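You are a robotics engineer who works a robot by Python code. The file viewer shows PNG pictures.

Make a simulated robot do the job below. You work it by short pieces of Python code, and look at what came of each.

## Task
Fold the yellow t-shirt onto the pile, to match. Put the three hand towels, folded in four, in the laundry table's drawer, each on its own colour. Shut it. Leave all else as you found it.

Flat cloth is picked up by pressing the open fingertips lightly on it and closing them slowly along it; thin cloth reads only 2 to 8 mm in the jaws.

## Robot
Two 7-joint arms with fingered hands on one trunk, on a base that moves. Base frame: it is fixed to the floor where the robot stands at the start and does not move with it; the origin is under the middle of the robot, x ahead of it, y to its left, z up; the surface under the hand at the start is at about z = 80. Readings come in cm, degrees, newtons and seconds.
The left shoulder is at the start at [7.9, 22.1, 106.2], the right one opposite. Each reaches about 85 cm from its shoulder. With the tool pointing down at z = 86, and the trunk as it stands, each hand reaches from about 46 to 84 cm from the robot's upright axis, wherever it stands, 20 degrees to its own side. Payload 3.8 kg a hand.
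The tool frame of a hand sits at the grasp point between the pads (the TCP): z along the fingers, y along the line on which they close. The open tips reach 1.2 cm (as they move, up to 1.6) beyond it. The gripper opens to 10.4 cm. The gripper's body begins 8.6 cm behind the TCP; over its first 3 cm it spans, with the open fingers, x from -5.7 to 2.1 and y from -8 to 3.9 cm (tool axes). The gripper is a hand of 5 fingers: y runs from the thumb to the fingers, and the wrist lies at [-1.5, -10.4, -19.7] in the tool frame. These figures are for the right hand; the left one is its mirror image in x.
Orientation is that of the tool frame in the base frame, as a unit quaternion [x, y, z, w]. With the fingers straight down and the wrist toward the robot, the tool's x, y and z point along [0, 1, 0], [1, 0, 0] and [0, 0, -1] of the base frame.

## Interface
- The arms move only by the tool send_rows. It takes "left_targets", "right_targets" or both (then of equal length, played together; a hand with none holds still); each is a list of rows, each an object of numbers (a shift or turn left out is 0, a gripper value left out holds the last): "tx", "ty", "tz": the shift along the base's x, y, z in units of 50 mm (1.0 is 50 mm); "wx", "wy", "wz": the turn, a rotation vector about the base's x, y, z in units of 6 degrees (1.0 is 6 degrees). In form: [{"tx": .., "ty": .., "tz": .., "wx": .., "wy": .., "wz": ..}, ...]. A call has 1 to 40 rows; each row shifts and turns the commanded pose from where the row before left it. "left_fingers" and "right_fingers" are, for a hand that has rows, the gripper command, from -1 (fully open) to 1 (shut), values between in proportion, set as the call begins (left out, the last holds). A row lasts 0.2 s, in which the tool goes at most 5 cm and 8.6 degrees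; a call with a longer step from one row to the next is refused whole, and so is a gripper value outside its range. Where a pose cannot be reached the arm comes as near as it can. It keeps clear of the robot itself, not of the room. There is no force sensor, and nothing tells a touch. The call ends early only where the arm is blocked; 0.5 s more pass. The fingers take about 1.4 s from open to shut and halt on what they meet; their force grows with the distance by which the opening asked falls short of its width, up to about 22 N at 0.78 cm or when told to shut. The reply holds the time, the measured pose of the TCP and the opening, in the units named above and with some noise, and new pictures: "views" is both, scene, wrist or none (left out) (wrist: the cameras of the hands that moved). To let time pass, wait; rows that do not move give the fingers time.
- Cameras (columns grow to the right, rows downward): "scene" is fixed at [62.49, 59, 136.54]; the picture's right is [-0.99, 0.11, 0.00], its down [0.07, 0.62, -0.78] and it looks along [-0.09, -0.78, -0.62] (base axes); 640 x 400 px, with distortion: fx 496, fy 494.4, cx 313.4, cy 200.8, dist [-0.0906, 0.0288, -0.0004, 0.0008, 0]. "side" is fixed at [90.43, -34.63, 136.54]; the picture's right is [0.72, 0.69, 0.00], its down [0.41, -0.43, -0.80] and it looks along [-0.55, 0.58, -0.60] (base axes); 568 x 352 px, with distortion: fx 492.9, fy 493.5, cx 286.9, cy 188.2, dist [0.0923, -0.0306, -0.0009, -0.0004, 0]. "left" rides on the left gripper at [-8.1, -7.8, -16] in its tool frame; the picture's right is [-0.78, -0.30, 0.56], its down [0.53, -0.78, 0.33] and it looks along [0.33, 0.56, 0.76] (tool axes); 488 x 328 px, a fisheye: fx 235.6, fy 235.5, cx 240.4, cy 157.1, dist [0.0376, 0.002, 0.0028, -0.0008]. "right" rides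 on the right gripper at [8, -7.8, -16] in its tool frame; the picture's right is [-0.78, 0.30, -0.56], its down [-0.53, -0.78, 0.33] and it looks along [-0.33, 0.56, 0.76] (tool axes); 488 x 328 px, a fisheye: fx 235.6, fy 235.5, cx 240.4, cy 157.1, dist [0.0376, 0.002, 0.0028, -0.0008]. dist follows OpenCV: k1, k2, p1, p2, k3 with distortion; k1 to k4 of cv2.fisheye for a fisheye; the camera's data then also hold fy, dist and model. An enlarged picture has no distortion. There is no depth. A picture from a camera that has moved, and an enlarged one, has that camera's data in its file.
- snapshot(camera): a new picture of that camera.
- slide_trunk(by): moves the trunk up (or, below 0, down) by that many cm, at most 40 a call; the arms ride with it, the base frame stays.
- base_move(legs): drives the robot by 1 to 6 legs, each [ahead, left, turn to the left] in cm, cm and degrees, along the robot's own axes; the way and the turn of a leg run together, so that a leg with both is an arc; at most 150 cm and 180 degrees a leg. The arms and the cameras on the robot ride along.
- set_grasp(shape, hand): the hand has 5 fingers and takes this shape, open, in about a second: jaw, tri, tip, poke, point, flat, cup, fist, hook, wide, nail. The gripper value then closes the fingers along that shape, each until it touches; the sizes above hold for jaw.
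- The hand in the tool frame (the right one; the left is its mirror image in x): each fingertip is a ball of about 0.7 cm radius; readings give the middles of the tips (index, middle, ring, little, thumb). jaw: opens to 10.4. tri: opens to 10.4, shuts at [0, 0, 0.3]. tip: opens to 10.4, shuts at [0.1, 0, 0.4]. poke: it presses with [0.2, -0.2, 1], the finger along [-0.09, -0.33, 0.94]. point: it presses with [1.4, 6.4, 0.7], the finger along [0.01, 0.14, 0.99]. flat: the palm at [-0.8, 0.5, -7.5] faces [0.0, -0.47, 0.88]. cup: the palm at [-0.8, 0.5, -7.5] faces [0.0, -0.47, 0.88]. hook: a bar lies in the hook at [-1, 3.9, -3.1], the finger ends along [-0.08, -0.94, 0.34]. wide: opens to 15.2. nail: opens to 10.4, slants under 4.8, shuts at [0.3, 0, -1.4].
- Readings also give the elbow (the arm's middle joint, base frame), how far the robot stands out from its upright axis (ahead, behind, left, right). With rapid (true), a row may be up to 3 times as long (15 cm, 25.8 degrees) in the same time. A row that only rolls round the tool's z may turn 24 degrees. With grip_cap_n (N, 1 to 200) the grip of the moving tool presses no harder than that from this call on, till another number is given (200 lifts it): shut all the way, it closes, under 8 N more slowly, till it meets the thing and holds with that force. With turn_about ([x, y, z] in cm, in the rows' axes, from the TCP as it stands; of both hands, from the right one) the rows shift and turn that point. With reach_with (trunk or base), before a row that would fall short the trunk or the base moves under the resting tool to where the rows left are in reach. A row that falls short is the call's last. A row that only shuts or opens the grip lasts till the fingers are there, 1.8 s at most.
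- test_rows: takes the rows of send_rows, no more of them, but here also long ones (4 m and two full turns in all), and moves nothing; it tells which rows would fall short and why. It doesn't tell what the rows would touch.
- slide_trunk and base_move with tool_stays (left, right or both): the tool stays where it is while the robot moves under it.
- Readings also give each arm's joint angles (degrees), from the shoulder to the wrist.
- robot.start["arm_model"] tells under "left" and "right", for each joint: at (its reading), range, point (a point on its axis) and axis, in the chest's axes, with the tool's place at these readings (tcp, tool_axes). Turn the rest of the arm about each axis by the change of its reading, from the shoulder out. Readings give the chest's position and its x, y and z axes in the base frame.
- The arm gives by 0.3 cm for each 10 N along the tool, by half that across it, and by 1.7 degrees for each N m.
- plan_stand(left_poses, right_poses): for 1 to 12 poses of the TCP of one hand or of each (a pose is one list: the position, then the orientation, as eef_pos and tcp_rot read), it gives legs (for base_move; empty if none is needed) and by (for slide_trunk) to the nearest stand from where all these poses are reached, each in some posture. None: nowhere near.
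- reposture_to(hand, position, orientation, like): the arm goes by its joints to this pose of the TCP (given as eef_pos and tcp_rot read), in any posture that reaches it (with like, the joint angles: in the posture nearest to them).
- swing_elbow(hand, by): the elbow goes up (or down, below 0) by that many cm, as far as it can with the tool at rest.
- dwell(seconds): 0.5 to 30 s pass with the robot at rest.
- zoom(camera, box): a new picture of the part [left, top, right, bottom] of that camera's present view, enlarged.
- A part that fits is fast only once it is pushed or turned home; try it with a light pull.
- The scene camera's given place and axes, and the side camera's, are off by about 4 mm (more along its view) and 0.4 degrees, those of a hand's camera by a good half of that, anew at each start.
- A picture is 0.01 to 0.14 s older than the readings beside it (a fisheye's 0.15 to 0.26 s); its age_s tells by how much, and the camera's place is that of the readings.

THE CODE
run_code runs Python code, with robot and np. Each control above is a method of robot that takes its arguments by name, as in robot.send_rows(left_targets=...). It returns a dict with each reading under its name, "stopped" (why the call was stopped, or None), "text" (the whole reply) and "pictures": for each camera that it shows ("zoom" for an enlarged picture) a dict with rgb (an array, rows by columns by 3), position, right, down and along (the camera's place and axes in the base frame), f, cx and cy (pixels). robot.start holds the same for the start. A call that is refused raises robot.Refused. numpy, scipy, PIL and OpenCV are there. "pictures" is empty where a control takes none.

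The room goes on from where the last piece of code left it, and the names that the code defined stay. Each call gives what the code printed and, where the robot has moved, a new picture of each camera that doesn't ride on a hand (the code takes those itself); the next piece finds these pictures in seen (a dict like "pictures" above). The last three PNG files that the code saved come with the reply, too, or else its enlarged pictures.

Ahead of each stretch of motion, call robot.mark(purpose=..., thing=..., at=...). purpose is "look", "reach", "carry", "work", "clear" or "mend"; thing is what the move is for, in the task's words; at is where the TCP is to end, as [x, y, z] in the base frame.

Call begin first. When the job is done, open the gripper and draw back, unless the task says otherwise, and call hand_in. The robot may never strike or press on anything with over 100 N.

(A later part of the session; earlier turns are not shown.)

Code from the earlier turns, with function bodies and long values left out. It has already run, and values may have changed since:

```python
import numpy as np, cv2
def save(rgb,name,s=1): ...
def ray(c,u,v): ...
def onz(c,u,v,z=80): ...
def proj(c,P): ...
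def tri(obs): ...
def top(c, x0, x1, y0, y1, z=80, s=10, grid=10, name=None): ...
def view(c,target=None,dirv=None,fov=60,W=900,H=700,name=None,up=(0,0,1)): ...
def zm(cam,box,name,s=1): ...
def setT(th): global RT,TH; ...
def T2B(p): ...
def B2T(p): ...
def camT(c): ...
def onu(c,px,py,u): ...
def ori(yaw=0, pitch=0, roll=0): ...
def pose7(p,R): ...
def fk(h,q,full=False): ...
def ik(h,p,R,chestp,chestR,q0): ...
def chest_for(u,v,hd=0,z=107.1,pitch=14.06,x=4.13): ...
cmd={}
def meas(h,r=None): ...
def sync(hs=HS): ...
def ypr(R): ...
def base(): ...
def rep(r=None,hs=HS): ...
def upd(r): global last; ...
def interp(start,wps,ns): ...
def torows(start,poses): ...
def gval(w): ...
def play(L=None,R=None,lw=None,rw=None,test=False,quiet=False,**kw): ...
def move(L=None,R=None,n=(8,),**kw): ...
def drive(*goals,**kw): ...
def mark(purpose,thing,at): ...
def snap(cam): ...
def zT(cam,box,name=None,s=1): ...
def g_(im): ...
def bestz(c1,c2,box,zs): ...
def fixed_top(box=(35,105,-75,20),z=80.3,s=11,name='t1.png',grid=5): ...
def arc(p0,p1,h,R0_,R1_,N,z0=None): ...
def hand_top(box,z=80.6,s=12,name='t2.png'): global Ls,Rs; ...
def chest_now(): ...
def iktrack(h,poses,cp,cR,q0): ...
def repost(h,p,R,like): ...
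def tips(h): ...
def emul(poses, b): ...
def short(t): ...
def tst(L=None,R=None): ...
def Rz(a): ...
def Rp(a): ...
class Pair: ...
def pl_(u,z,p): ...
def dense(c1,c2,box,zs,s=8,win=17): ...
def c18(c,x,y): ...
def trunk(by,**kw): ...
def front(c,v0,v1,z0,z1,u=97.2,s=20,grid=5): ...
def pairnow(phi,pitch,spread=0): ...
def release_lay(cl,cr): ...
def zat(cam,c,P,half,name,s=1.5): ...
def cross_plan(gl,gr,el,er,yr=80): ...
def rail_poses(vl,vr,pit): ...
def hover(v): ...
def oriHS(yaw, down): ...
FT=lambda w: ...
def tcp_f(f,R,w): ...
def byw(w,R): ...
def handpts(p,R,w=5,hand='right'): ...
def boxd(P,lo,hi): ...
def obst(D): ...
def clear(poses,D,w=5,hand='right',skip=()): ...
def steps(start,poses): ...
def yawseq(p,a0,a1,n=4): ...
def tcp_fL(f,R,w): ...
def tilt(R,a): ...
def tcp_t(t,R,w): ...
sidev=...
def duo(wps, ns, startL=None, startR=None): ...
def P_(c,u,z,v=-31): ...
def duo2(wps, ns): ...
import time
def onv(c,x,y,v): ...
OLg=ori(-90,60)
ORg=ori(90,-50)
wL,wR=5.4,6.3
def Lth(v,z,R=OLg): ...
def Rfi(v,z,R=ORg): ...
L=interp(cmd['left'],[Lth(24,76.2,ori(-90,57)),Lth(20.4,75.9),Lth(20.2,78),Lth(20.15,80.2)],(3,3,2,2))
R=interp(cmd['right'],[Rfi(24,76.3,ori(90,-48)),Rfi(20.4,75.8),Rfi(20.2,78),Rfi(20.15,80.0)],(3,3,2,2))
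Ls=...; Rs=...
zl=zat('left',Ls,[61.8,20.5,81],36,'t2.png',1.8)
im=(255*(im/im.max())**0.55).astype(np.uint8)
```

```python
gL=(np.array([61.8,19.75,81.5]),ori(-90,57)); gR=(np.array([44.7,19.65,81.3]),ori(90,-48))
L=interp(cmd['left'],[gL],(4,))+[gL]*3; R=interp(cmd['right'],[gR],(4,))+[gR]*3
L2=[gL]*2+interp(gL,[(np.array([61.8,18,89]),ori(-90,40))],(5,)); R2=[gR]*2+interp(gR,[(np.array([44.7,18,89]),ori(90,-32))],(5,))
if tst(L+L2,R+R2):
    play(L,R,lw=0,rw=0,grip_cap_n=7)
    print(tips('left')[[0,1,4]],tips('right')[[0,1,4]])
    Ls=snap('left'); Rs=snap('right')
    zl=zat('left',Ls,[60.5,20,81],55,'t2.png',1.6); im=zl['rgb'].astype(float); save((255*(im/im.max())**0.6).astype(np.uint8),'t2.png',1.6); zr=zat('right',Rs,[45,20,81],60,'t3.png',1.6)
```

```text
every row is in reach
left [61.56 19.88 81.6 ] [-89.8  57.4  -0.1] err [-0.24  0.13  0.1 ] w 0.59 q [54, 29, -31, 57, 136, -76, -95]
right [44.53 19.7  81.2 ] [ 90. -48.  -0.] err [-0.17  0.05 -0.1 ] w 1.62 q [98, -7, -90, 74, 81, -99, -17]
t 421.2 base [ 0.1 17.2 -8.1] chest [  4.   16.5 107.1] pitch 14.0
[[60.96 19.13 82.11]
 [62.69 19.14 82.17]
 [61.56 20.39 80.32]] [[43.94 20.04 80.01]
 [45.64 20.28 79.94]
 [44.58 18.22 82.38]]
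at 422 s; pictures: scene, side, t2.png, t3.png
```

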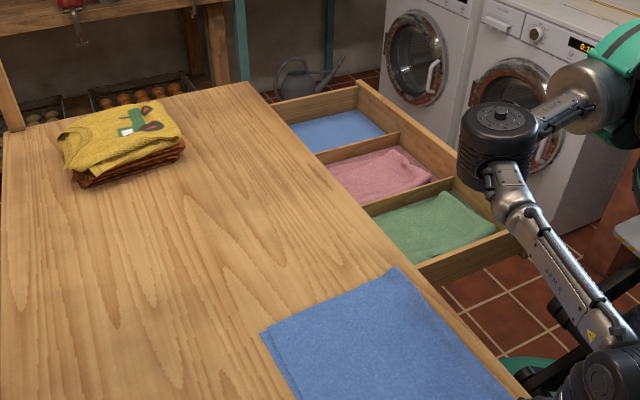

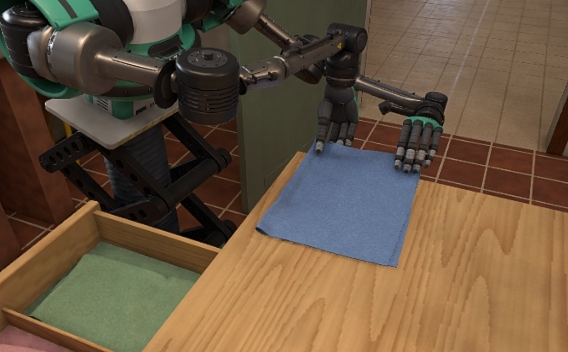

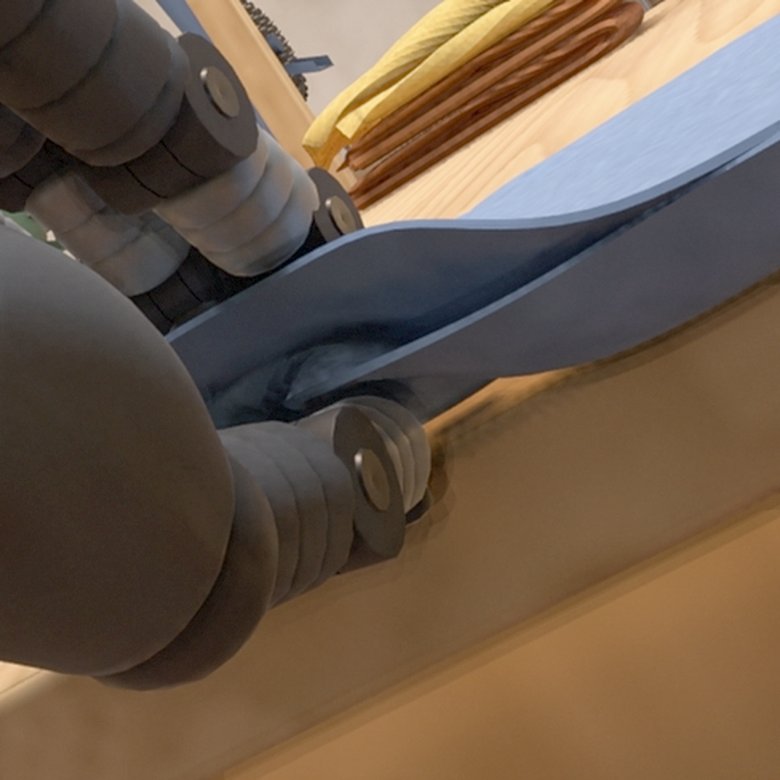

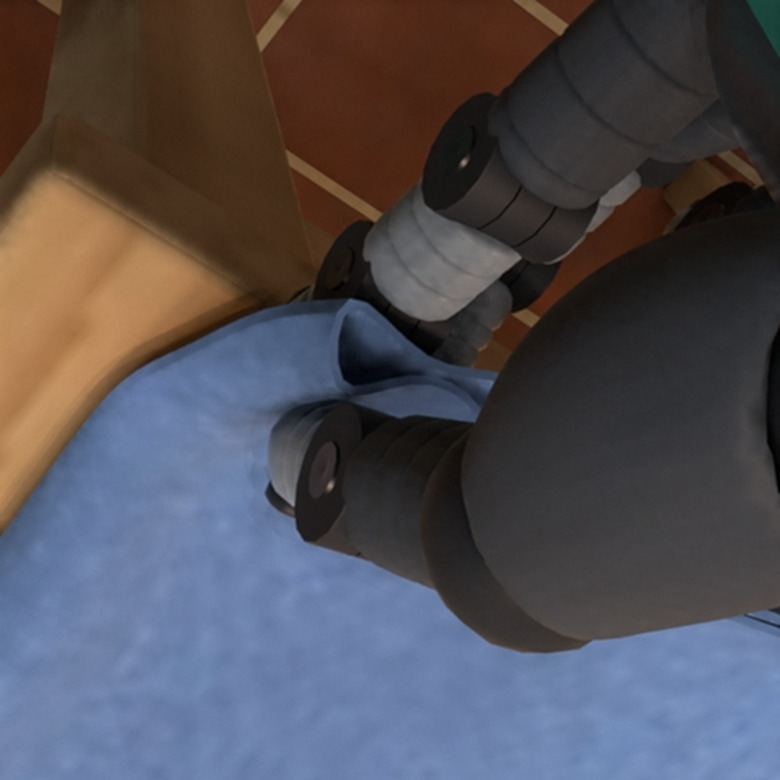

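```python
mark('carry','blue hand towel',(14.3,-60,71))
play([gL]+L2,[gR]+R2,lw=0,rw=0,grip_cap_n=12)
print(tips('left')[[0,1,4]],tips('right')[[0,1,4]])
Ls=snap('left'); Rs=snap('right')
zl=zat('left',Ls,[60.5,18,88],60,'t2.png',1.6); im=zl['rgb'].astype(float); save((255*(im/im.max())**0.6).astype(np.uint8),'t2.png',1.6); zr=zat('right',Rs,[45,18,88],60,'t3.png',1.6)
```

```text
left [61.69 18.19 88.88] [-90.   40.4   0.1] err [-0.11  0.19 -0.12] w 0.0 q [65, 38, -39, 74, 125, -67, -72]
right [44.63 18.03 89.06] [ 90.  -31.8   0.1] err [-0.07  0.03  0.06] w 0.01 q [103, 7, -81, 88, 90, -94, -17]
t 424.5 base [ 0.1 17.2 -8.1] chest [  4.   16.5 107. ] pitch 14.1
[[60.8  17.78 88.71]
 [62.81 17.48 88.7 ]
 [61.66 18.74 87.86]] [[43.79 17.96 88.59]
 [45.7  18.52 88.44]
 [44.74 17.25 89.25]]
at 424 s; pictures: scene, side, t2.png, t3.png
```

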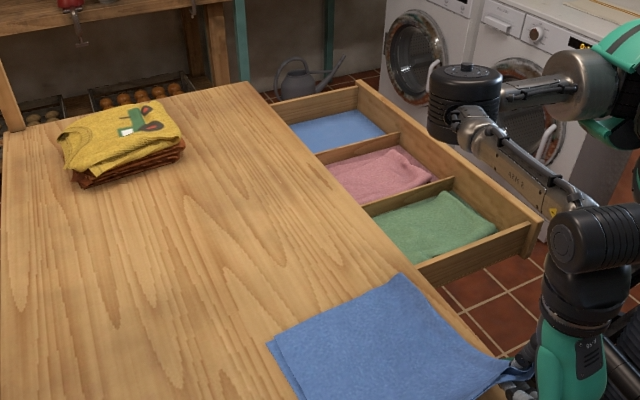

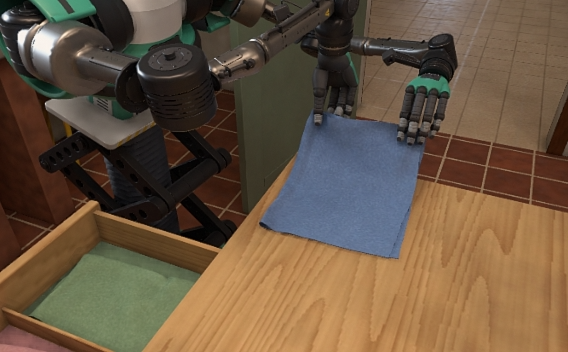

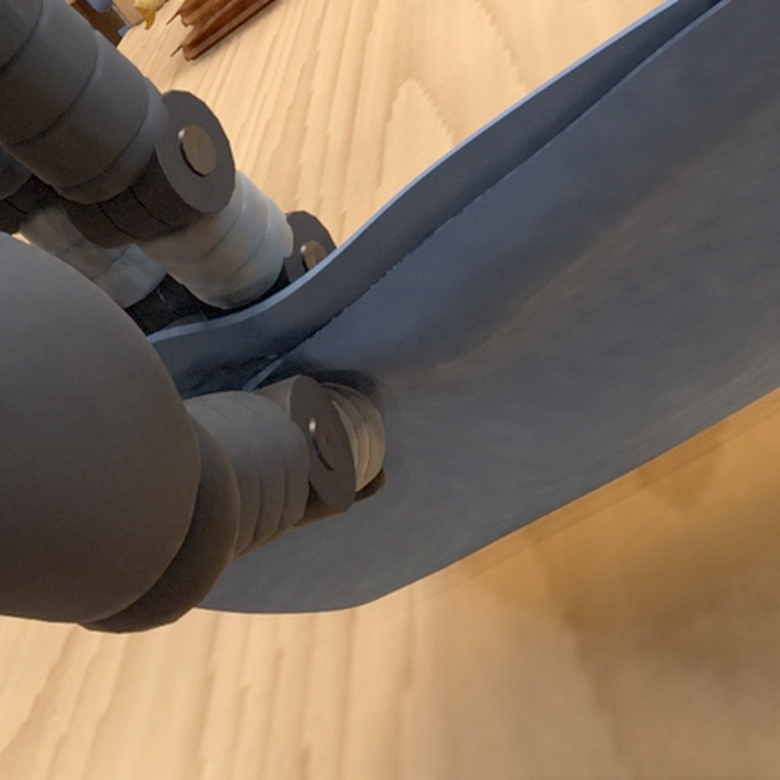

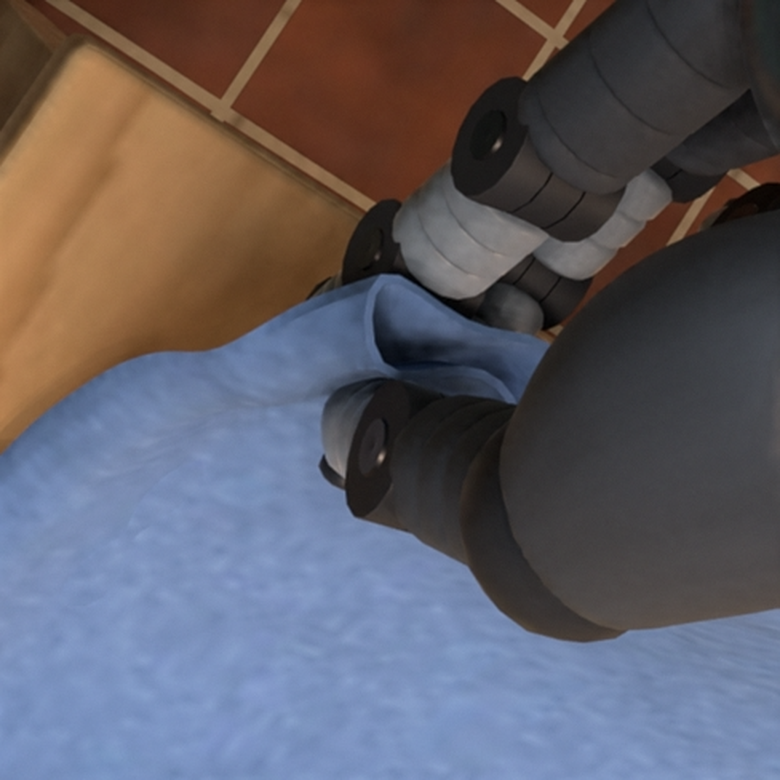

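```python
L=interp(cmd['left'],[(np.array([61.8,16,99]),ori(-90,24)),(np.array([61.8,14,110.8]),ori(-90,8))],(4,6))
R=interp(cmd['right'],[(np.array([44.6,16,99]),ori(90,-15)),(np.array([44.6,14,110.8]),ori(90,0))],(4,6))
BB=(-22.5,-59,-8)
UL,UR=32.0,14.8
def duo3(sL,sR,wps,ns):
    Lw=[(np.array([UL,w[0],w[1]]),ori(-90,-w[4])) for w in wps]; Rw=[(np.array([UR,w[2],w[3]]),ori(90,w[4])) for w in wps]
    return interp(sL,Lw,ns),interp(sR,Rw,ns)
sL=(np.array([39.2,-62.2,110.8]),ori(-90,8)); sR=(np.array([22,-62.2,110.8]),ori(90,0))
Lb,Rb=duo3(sL,sR,[(-59,108,-59,108,4),(-59.3,99,-59.3,99,12),(-63,94.3,-63,94.3,15),(-73,84.3,-73,84.3,12),(-74,81.6,-74,81.6,5),(-68.8,80.6,-68.8,80.6,-5),(-63.6,77.3,-63.6,77.3,-13),(-60.3,71.5,-60.3,71.5,-16)],(4,4,3,7,2,3,3,4))
print(clear(Lb,31.6,w=0,hand='left')); print(clear(Rb,31.6,w=0))
if tst(L+emul(Lb,BB),R+emul(Rb,BB)):
    play(L,R,lw=0,rw=0,grip_cap_n=12)
    b=snap('side'); save(sidev(b,36,76,76,116,14),'t2.png')
    drive((-12,13,-8),(-22.5,-15,-8),BB)
    time.sleep(1)
    b=snap('side'); a=snap('scene'); Ls=snap('left'); Rs=snap('right')
    save(np.hstack([Ls['rgb'],Rs['rgb']]),'t1.png',1.6)
    save(np.hstack([sidev(a,5,48,66,116,-62,s=12),sidev(Ls,5,48,66,116,-62,s=12),sidev(Rs,5,48,66,116,-62,s=12)]),'t3.png')
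```

```text
{'front': (np.float64(13.5), 29), 'knob': (np.float64(18.0), 29), 'lwall': (np.float64(30.4), 29), 'rwall': (np.float64(4.5), 20), 'div1': (np.float64(14.2), 29), 'div2': (np.float64(1.2), 29), 'table': (np.float64(2.5), 29)}
{'front': (np.float64(2.7), 27), 'knob': (np.float64(12.1), 29), 'lwall': (np.float64(43.6), 29), 'rwall': (np.float64(4.5), 20), 'div1': (np.float64(22.1), 29), 'div2': (np.float64(1.6), 29), 'table': (np.float64(19.8), 29)}
every row is in reach
left [ 61.66  14.15 110.78] [-90.3   8.2   0.3] err [-0.14  0.15 -0.02] w 0.0 q [111, 20, -54, 54, 105, -92, -42]
right [ 44.47  13.98 110.74] [90.1 -0.2 -0.2] err [-0.13 -0.02 -0.06] w 0.01 q [108, 21, -54, 88, 110, -94, -22]
t 427.0 base [ 0.1 17.2 -8.1] chest [  3.8  16.5 107.2] pitch 14.0
left [ 39.41 -62.36 110.98] [-90.    8.1  -0. ] err [0. 0. 0.] w 0.0 q [111, 20, -54, 53, 105, -92, -42]
right [ 22.24 -62.39 110.65] [90.   0.1 -0. ] err [0. 0. 0.] w 0.01 q [108, 21, -54, 88, 110, -94, -22]
t 433.4 base [-22.4 -59.4  -7.7] chest [-18.3 -60.  107.3] pitch 14.0
at 435 s; pictures: scene, side, t2.png, t1.png, t3.png
```

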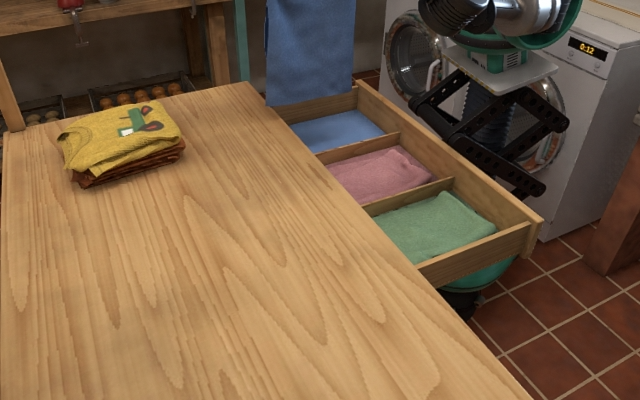

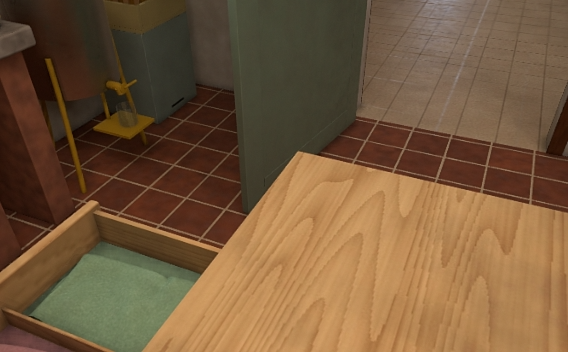

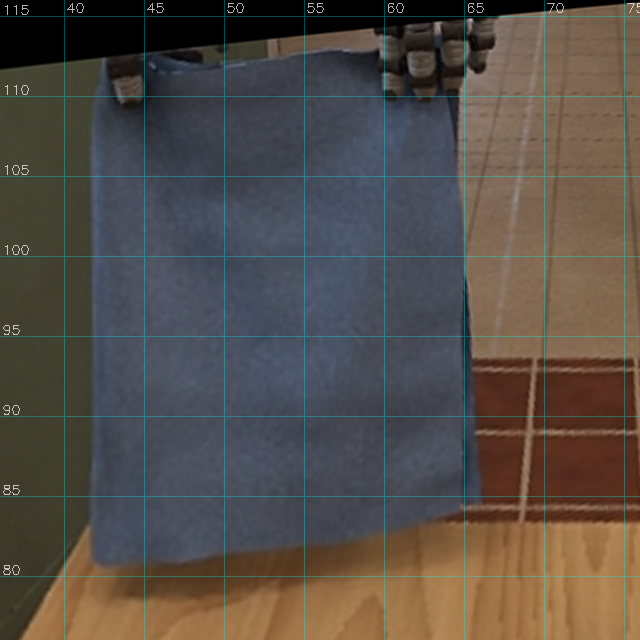

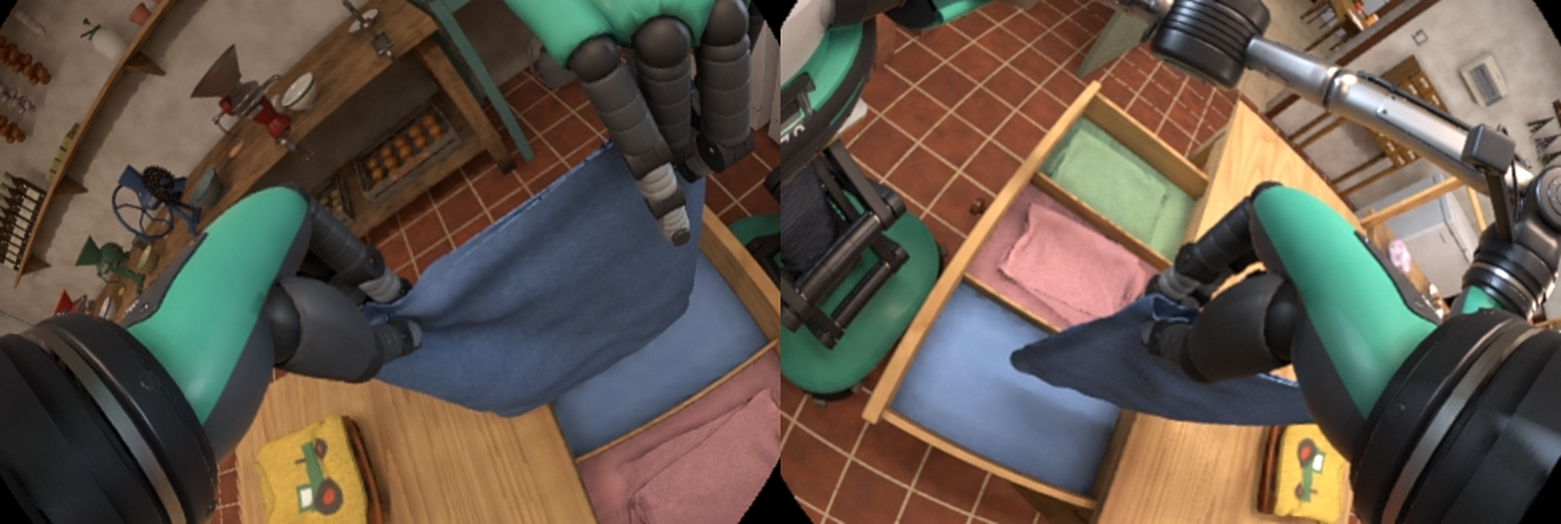

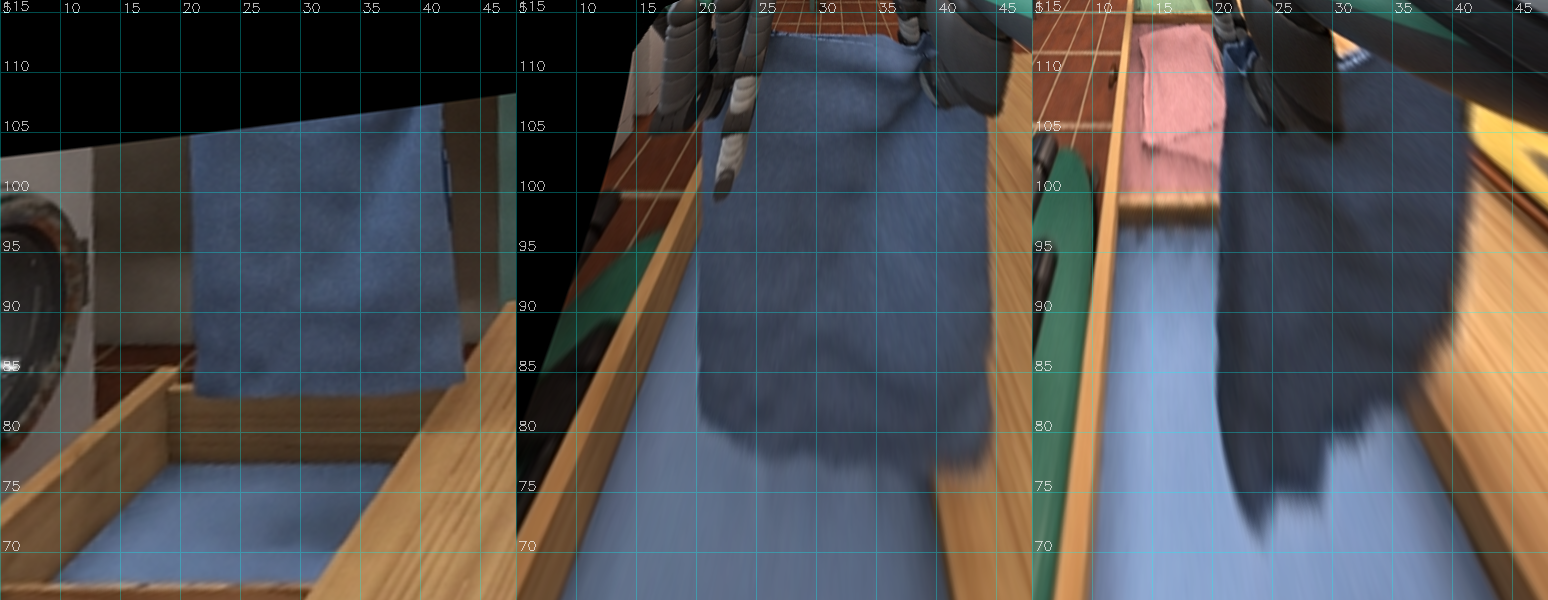

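```python
print('near',tri([P_(a,21.3,83.2,-62),P_(Ls,20.3,81,-62)]))
print('far',tri([P_(a,43.7,84.3,-62),P_(Ls,44.2,77.5,-62)]))
print('mid',tri([P_(a,31,83,-62),P_(Ls,30.5,77.8,-62)]))
save(top(Rs,6,46,-82,-30,z=69.1,s=14,grid=5),'t1.png')
```

```text
near (array([ 21.17550262, -61.60784707,  83.37244992]), [0.31, 0.31])
far (array([ 43.17023577, -61.06923507,  84.30074957]), [0.88, 0.88])
mid (array([ 30.98068289, -61.06341313,  83.3659029 ]), [0.44, 0.44])
at 435 s; pictures: t1.png
```

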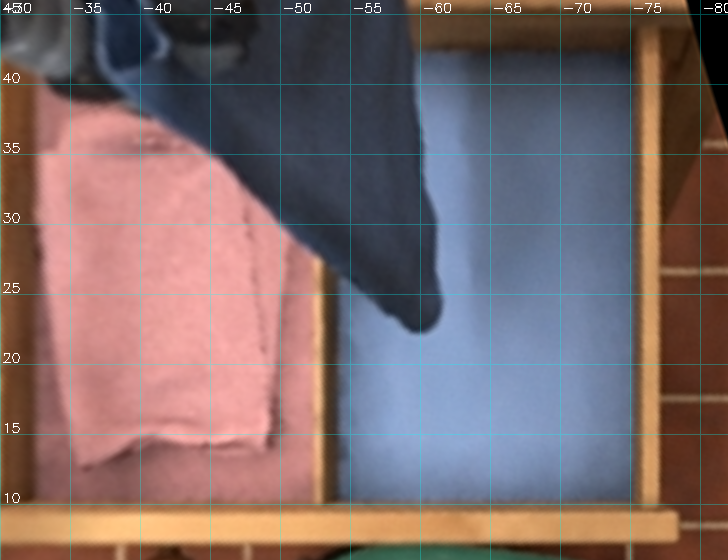

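```python
UL,UR=32.2,15.0
L,R=duo2([(-60.5,106.5,-60.5,106.5,4),(-59.3,97.6,-59.3,97.8,12),(-62.7,92.8,-62.7,93.1,15),(-72.7,82.8,-72.7,83.1,12)],(4,4,3,7))
print(steps(cmd['left'],L),steps(cmd['right'],R),clear(L,31.6,w=0,hand='left'),clear(R,31.6,w=0))
print([np.round(p,1) for p,_ in L[:5]])
mark('work','blue hand towel',(UR,-60,71.4))
if tst(L,R):
    play(L,R,lw=0,rw=0,grip_cap_n=12)
    Ls=snap('left'); Rs=snap('right'); a=snap('scene')
    save(np.hstack([Ls['rgb'],Rs['rgb']]),'t1.png',1.6)
    save(np.hstack([top(Ls,6,46,-82,-50,z=69.4,s=14,grid=5),top(Rs,6,46,-82,-50,z=69.4,s=14,grid=5)]),'t3.png')
    zT('scene',[260,40,420,160],'t2.png',1.5)
```

```text
(np.float64(2.7), np.float64(3.0)) (np.float64(2.7), np.float64(2.0)) {'front': (np.float64(21.2), 17), 'knob': (np.float64(34.8), 11), 'lwall': (np.float64(50.9), 8), 'rwall': (np.float64(6.0), 17), 'div1': (np.float64(34.2), 8), 'div2': (np.float64(18.5), 14), 'table': (np.float64(4.5), 17)} {'front': (np.float64(6.4), 17), 'knob': (np.float64(26.5), 11), 'lwall': (np.float64(51.0), 8), 'rwall': (np.float64(6.3), 17), 'div1': (np.float64(34.4), 8), 'div2': (np.float64(18.7), 14), 'table': (np.float64(20.4), 17)}
[array([ 37.8, -62. , 110.2]), array([ 35.4, -61.5, 109.2]), array([ 33.2, -61. , 107.9]), array([ 32.2, -60.5, 106.5]), array([ 32.2, -60.1, 104.6])]
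every row is in reach
left [ 32.06 -72.58  82.67] [-90.  -12.2   0.4] err [-0.14  0.12 -0.13] w 0.0 q [90, 14, -73, 74, 83, -76, -26]
right [ 15.13 -72.83  83.08] [90.  12.2 -0.3] err [ 0.13 -0.13 -0.02] w 0.01 q [58, 61, -51, 123, 108, -64, -50]
t 439.4 base [-22.4 -59.3  -7.7] chest [-18.4 -60.  107.4] pitch 14.0
at 440 s; pictures: scene, side, t1.png, t3.png, t2.png
```

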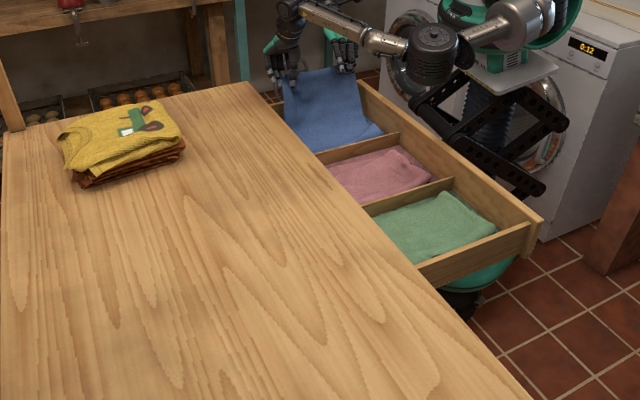

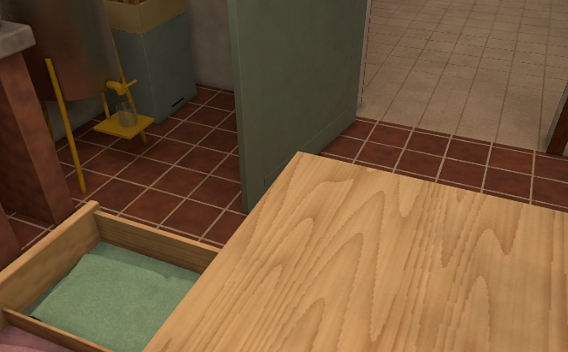

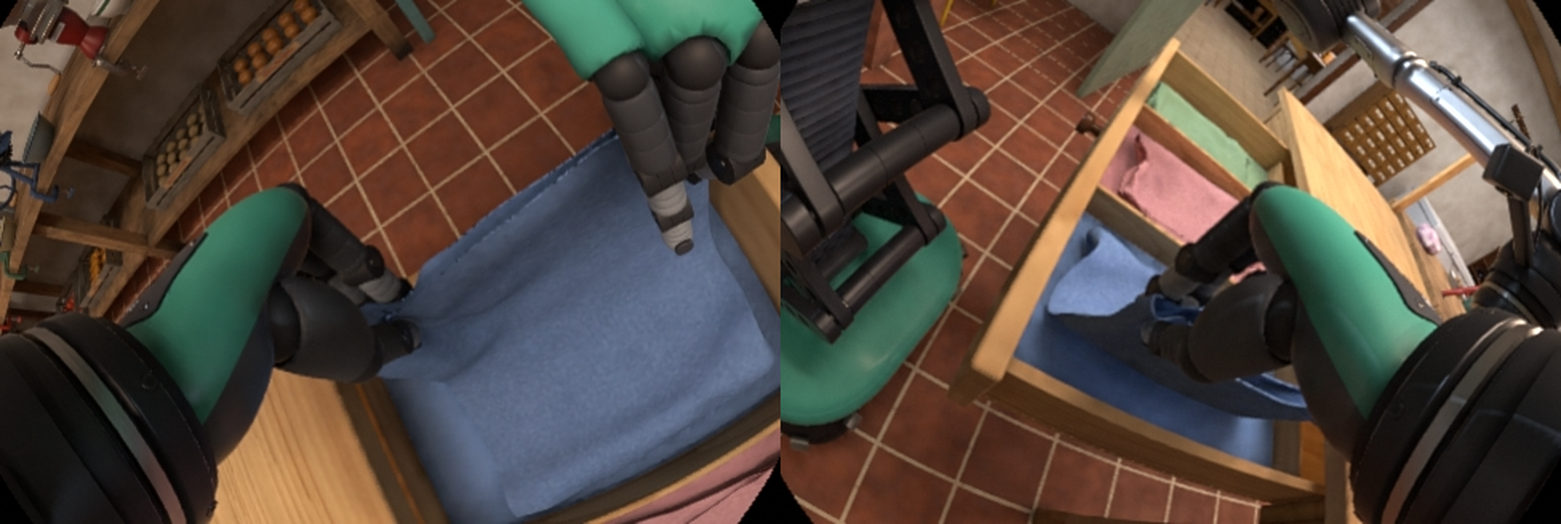

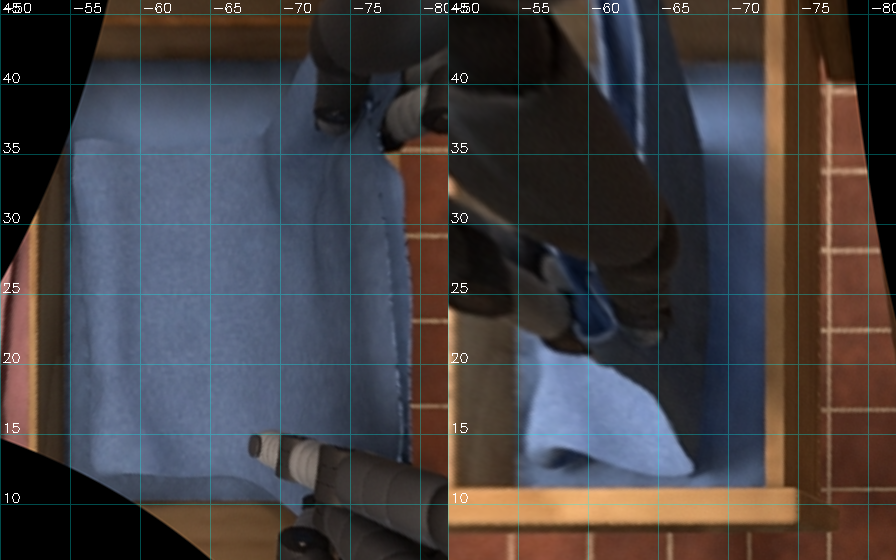

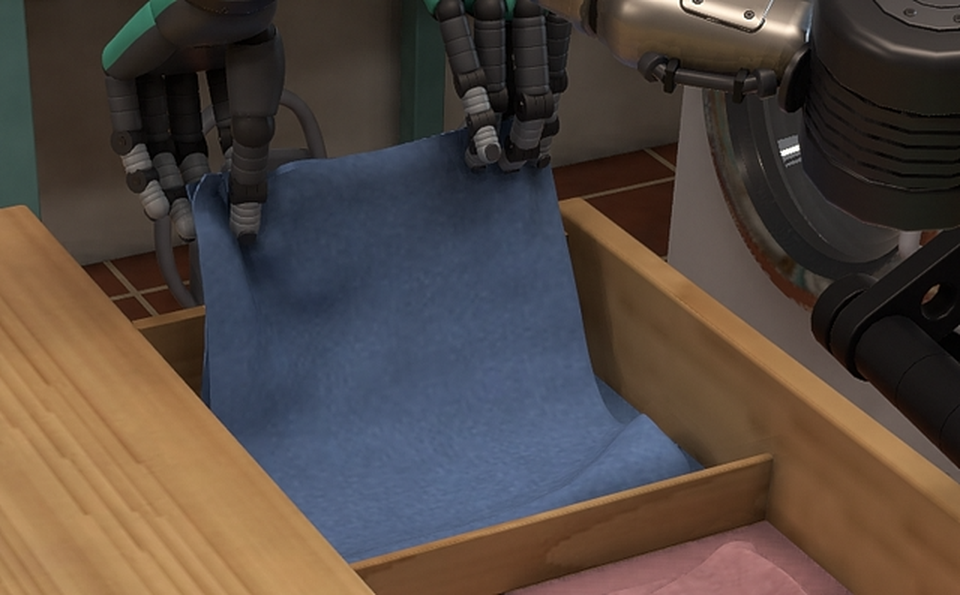

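```python
zr=zat('right',Rs,[13,-59,70],45,'t1.png',1.6)
zl=zat('left',Ls,[34,-58,70],55,'t2.png',1.6); im=zl['rgb'].astype(float); save((255*(im/im.max())**0.8).astype(np.uint8),'t2.png',1.6)
print(Rs['position'],Ls['position'])
```

```text
[  6.96052211 -83.79403757  97.06      ] [ 23.89077073 -68.30012646  99.91      ]
at 440 s; pictures: t1.png, t2.png
```

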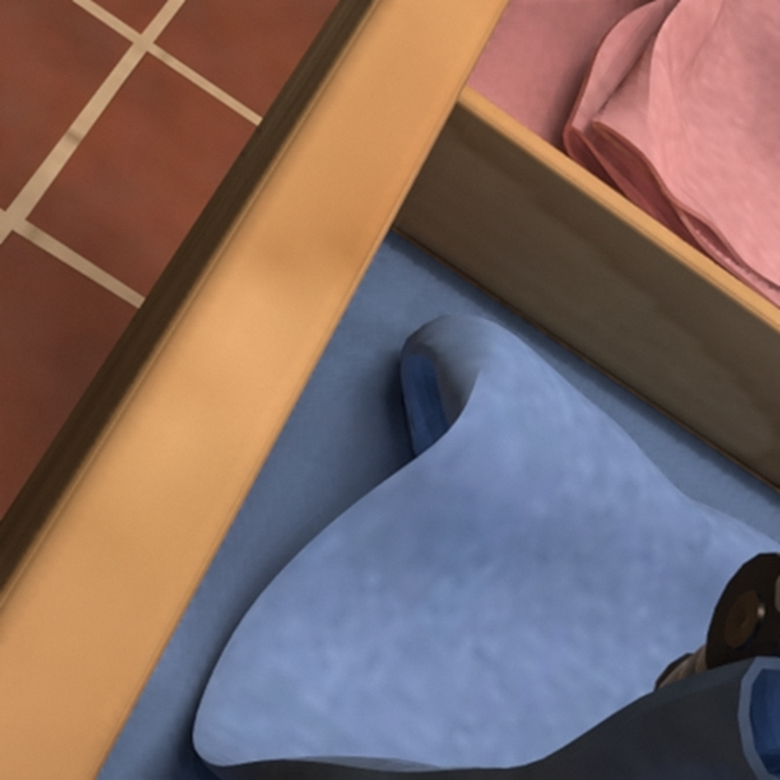

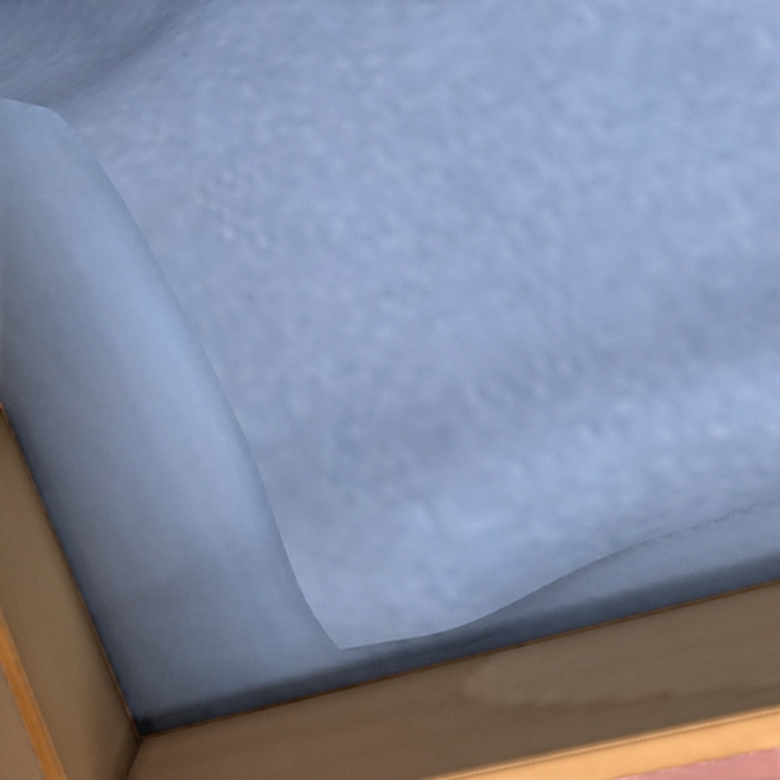

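```python
mark('mend','blue hand towel',(UR,-78.2,82.6))
L,R=duo2([(-75.4,82.5,-78.2,82.7,16)],(6,))
print(clear(L,31.6,w=0,hand='left'),clear(R,31.6,w=0))
if tst(L,R):
    play(L,R,lw=0,rw=0,grip_cap_n=12)
    Ls=snap('left'); Rs=snap('right'); a=snap('scene')
    zr=zat('right',Rs,[13,-61,70],45,'t1.png',1.6)
    save(np.hstack([top(Ls,6,46,-82,-50,z=69.4,s=14,grid=5),top(Rs,6,46,-82,-50,z=69.4,s=14,grid=5)]),'t3.png')
    zT('scene',[260,40,420,160],'t2.png',1.5)
```

```text
{'front': (np.float64(21.2), 5), 'knob': (np.float64(37.1), 0), 'lwall': (np.float64(57.6), 0), 'rwall': (np.float64(5.2), 5), 'div1': (np.float64(39.4), 0), 'div2': (np.float64(19.5), 0), 'table': (np.float64(4.2), 5)} {'front': (np.float64(6.2), 5), 'knob': (np.float64(29.7), 0), 'lwall': (np.float64(60.1), 0), 'rwall': (np.float64(5.6), 3), 'div1': (np.float64(40.2), 0), 'div2': (np.float64(19.9), 0), 'table': (np.float64(20.3), 5)}
every row is in reach
left [ 32.13 -75.23  82.36] [-90.  -15.8  -0.3] err [-0.07  0.17 -0.14] w 0.0 q [93, 6, -76, 65, 84, -78, -26]
right [ 15.14 -78.1   82.71] [90.1 16.1 -0.2] err [0.14 0.1  0.01] w 0.01 q [52, 70, -45, 119, 120, -65, -65]
t 441.2 base [-22.4 -59.3  -7.7] chest [-18.4 -60.  107.4] pitch 14.0
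at 441 s; pictures: scene, side, t1.png, t3.png, t2.png
```

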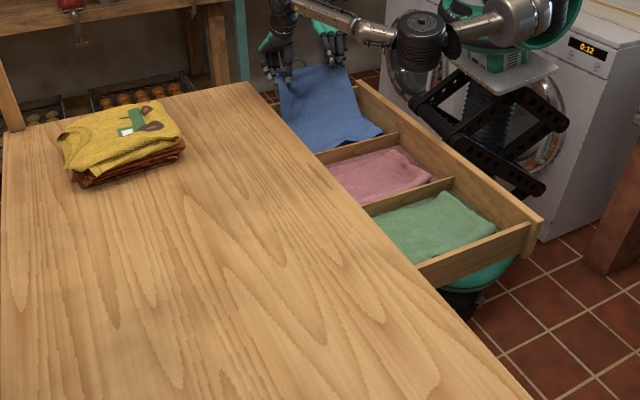

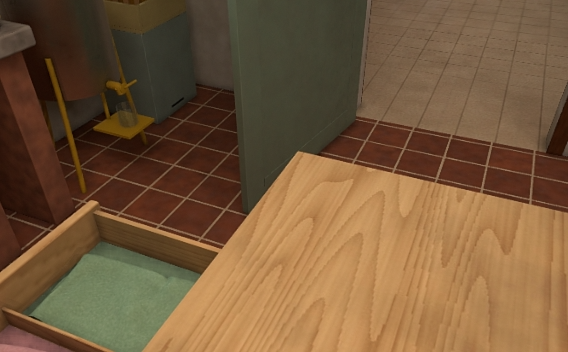

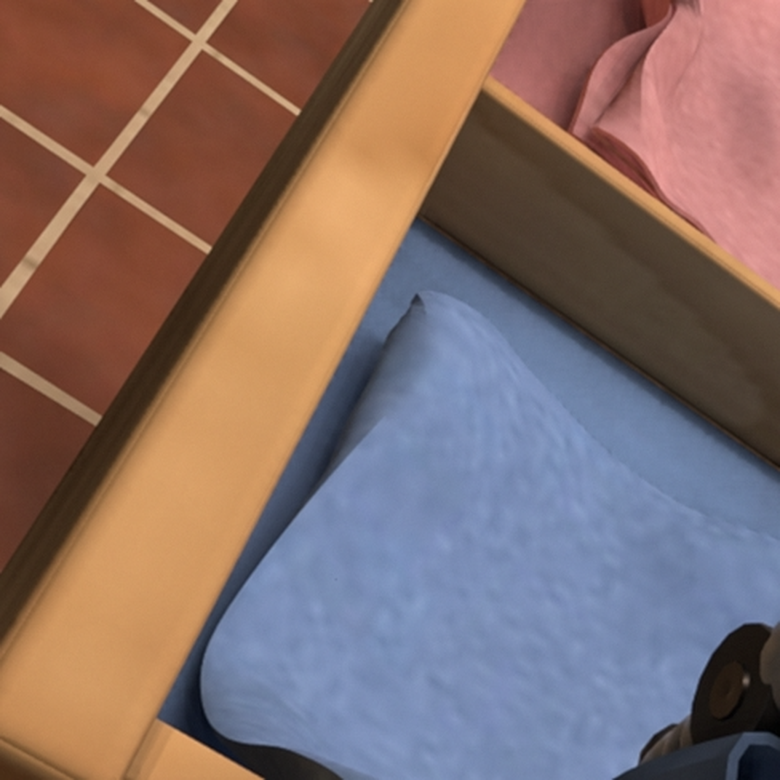

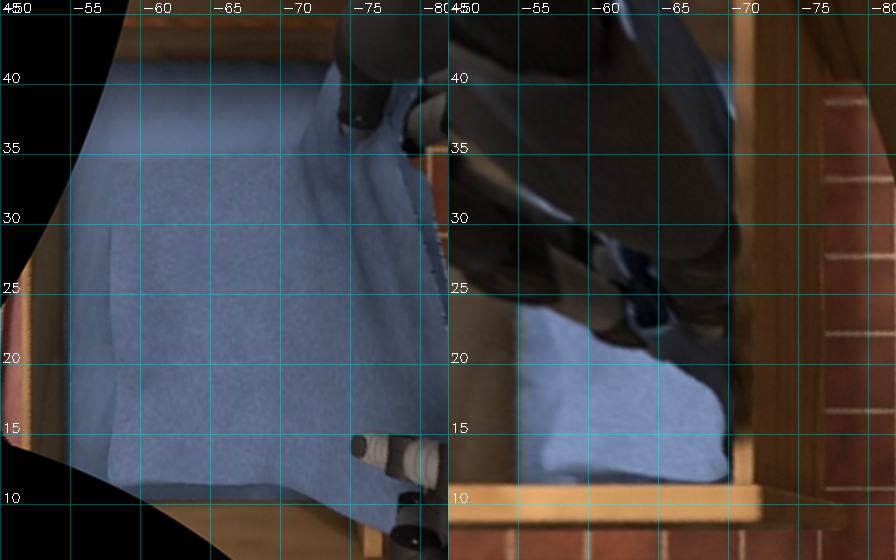

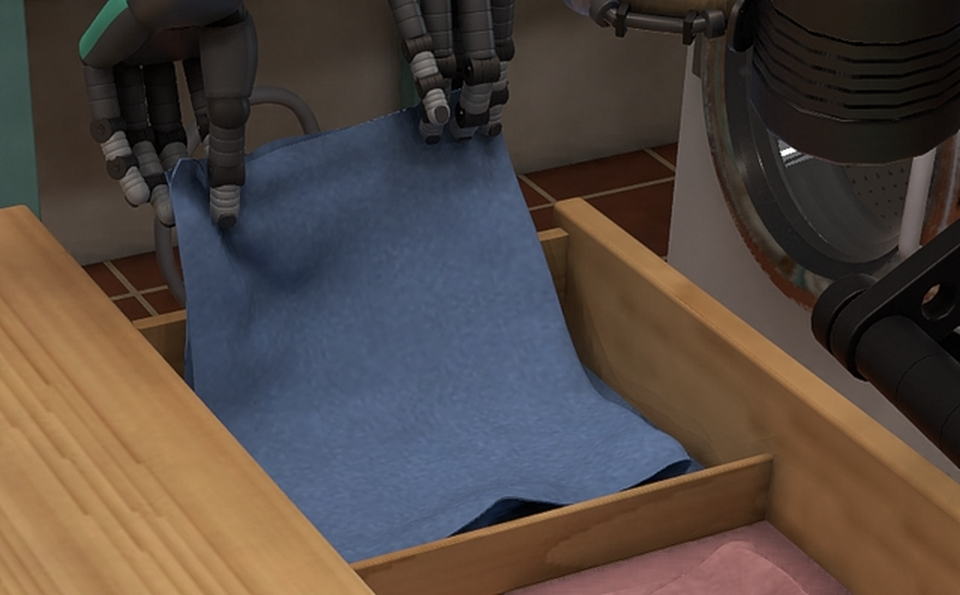

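```python
z=zT('scene',[315,115,395,160]); im=z['rgb'].astype(float); save((255*(im/255)**0.55).astype(np.uint8),'t2.png',1.6)
zl=zat('left',Ls,[27,-58,70],70); save((255*(zl['rgb']/zl['rgb'].max())**1.2).astype(np.uint8),'t1.png',1.6) if False else None
```

```text
Traceback (most recent call last):
  File "code176", line 2, in <module>
    zl=zat('left',Ls,[27,-58,70],70); save((255*(zl['rgb']/zl['rgb'].max())**1.2).astype(np.uint8),'t1.png',1.6) if False else None
TypeError: zat() missing 1 required positional argument: 'name'
at 441 s; pictures: t2.png
```

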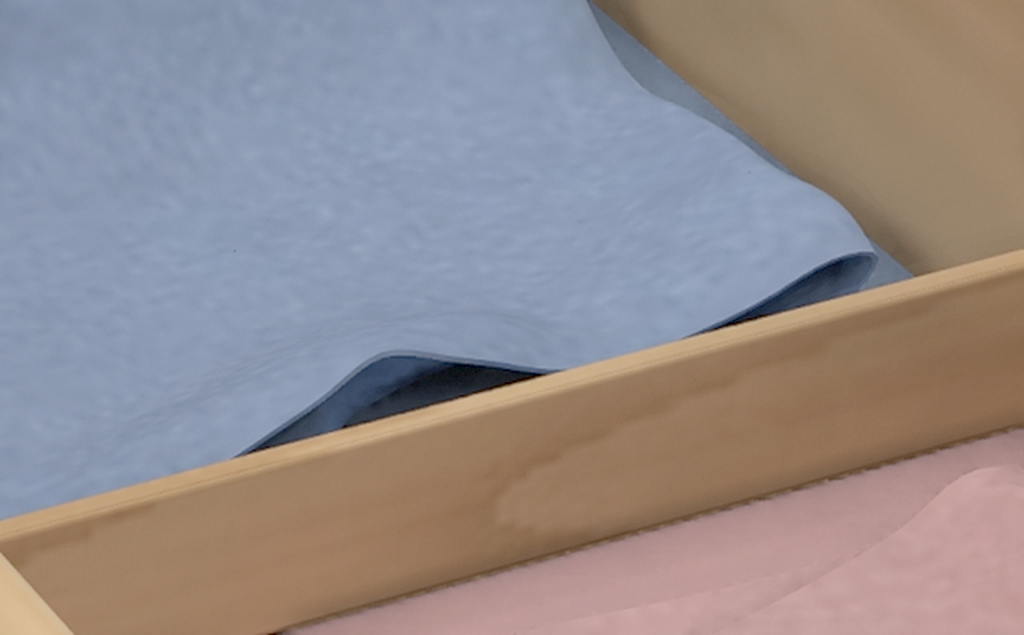

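```python
zl=zat('left',Ls,[26,-58,70],75,'t1.png',1.6)
im=top(zl,14,40,-68,-52,z=69.5,s=36,grid=0).astype(float); im=np.clip((im-im.mean())*2.5+140,0,255).astype(np.uint8); save(im,'t2.png')
for px in ((395,352),(235,455),(555,372)): print(onv(z,px[0]/1.6,px[1]/1.6,-57.9))
```

```text
[ 24.11 -57.9   71.63]
[ 27.62 -57.9   70.24]
[ 20.38 -57.9   70.16]
at 441 s; pictures: t1.png, t2.png
```

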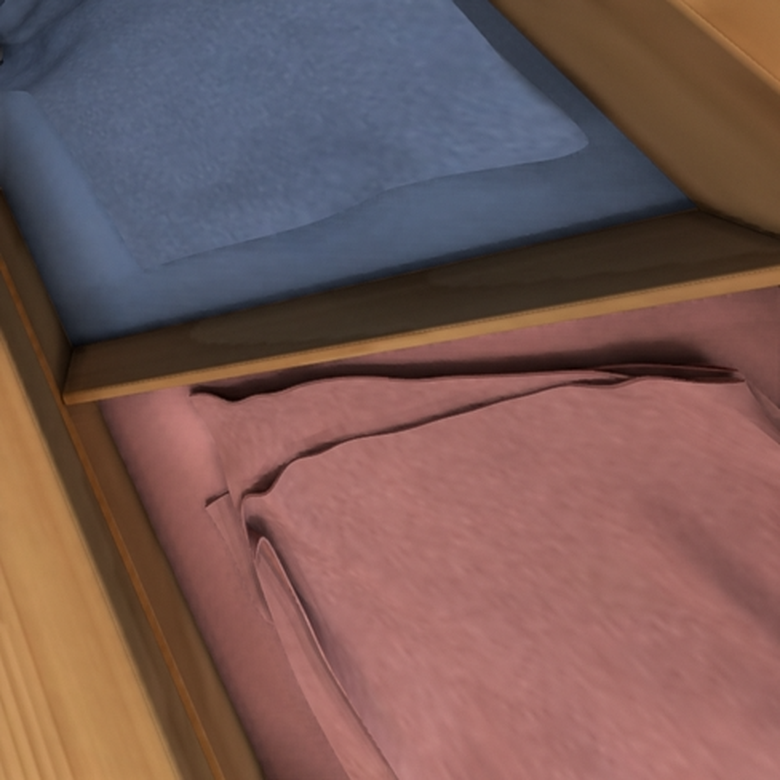

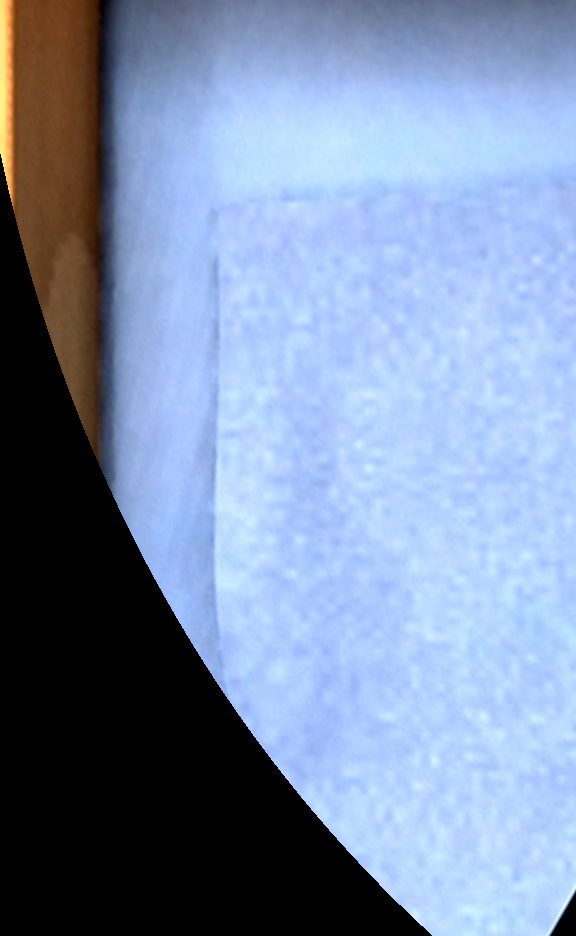

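```python
UL,UR=32.6,15.4
L,R=duo2([(-68,90,-69,90,14),(-60.5,96.5,-60.5,96.7,12),(-57.4,97.6,-57.4,98.0,12),(-58.3,96.1,-58.3,96.6,12),(-62.7,94.5,-62.7,95.0,14),(-67,91.1,-67.3,91.5,15),(-75.6,82.4,-77.3,82.7,16)],(4,4,3,3,4,3,6))
print(steps(cmd['left'],L),steps(cmd['right'],R),clear(L,31.6,w=0,hand='left'))
if tst(L,R):
    play(L,R,lw=0,rw=0,grip_cap_n=12)
    Ls=snap('left'); Rs=snap('right'); a=snap('scene')
    zl=zat('left',Ls,[26,-60,70],85,'t1.png',1.6)
    save(np.hstack([top(Ls,6,46,-82,-50,z=69.4,s=14,grid=5),top(Rs,6,46,-82,-50,z=69.4,s=14,grid=5)]),'t3.png')
    zT('scene',[270,60,410,160],'t2.png',1.5)
```

```text
(np.float64(3.1), np.float64(0.5)) (np.float64(3.4), np.float64(0.5)) {'front': (np.float64(21.5), 26), 'knob': (np.float64(35.3), 13), 'lwall': (np.float64(49.3), 11), 'rwall': (np.float64(5.1), 26), 'div1': (np.float64(33.2), 13), 'div2': (np.float64(20.5), 2), 'table': (np.float64(3.9), 26)}
every row is in reach
left [ 32.52 -75.45  82.24] [-89.7 -15.6   0.1] err [-0.08  0.15 -0.16] w 0.0 q [93, 5, -76, 64, 84, -77, -27]
right [ 15.47 -77.41  82.69] [90.1 16.   0.1] err [ 0.07 -0.11 -0.01] w 0.01 q [53, 68, -46, 119, 118, -65, -64]
t 447.3 base [-22.4 -59.3  -7.7] chest [-18.4 -60.  107.4] pitch 14.0
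at 447 s; pictures: scene, side, t1.png, t3.png, t2.png
```

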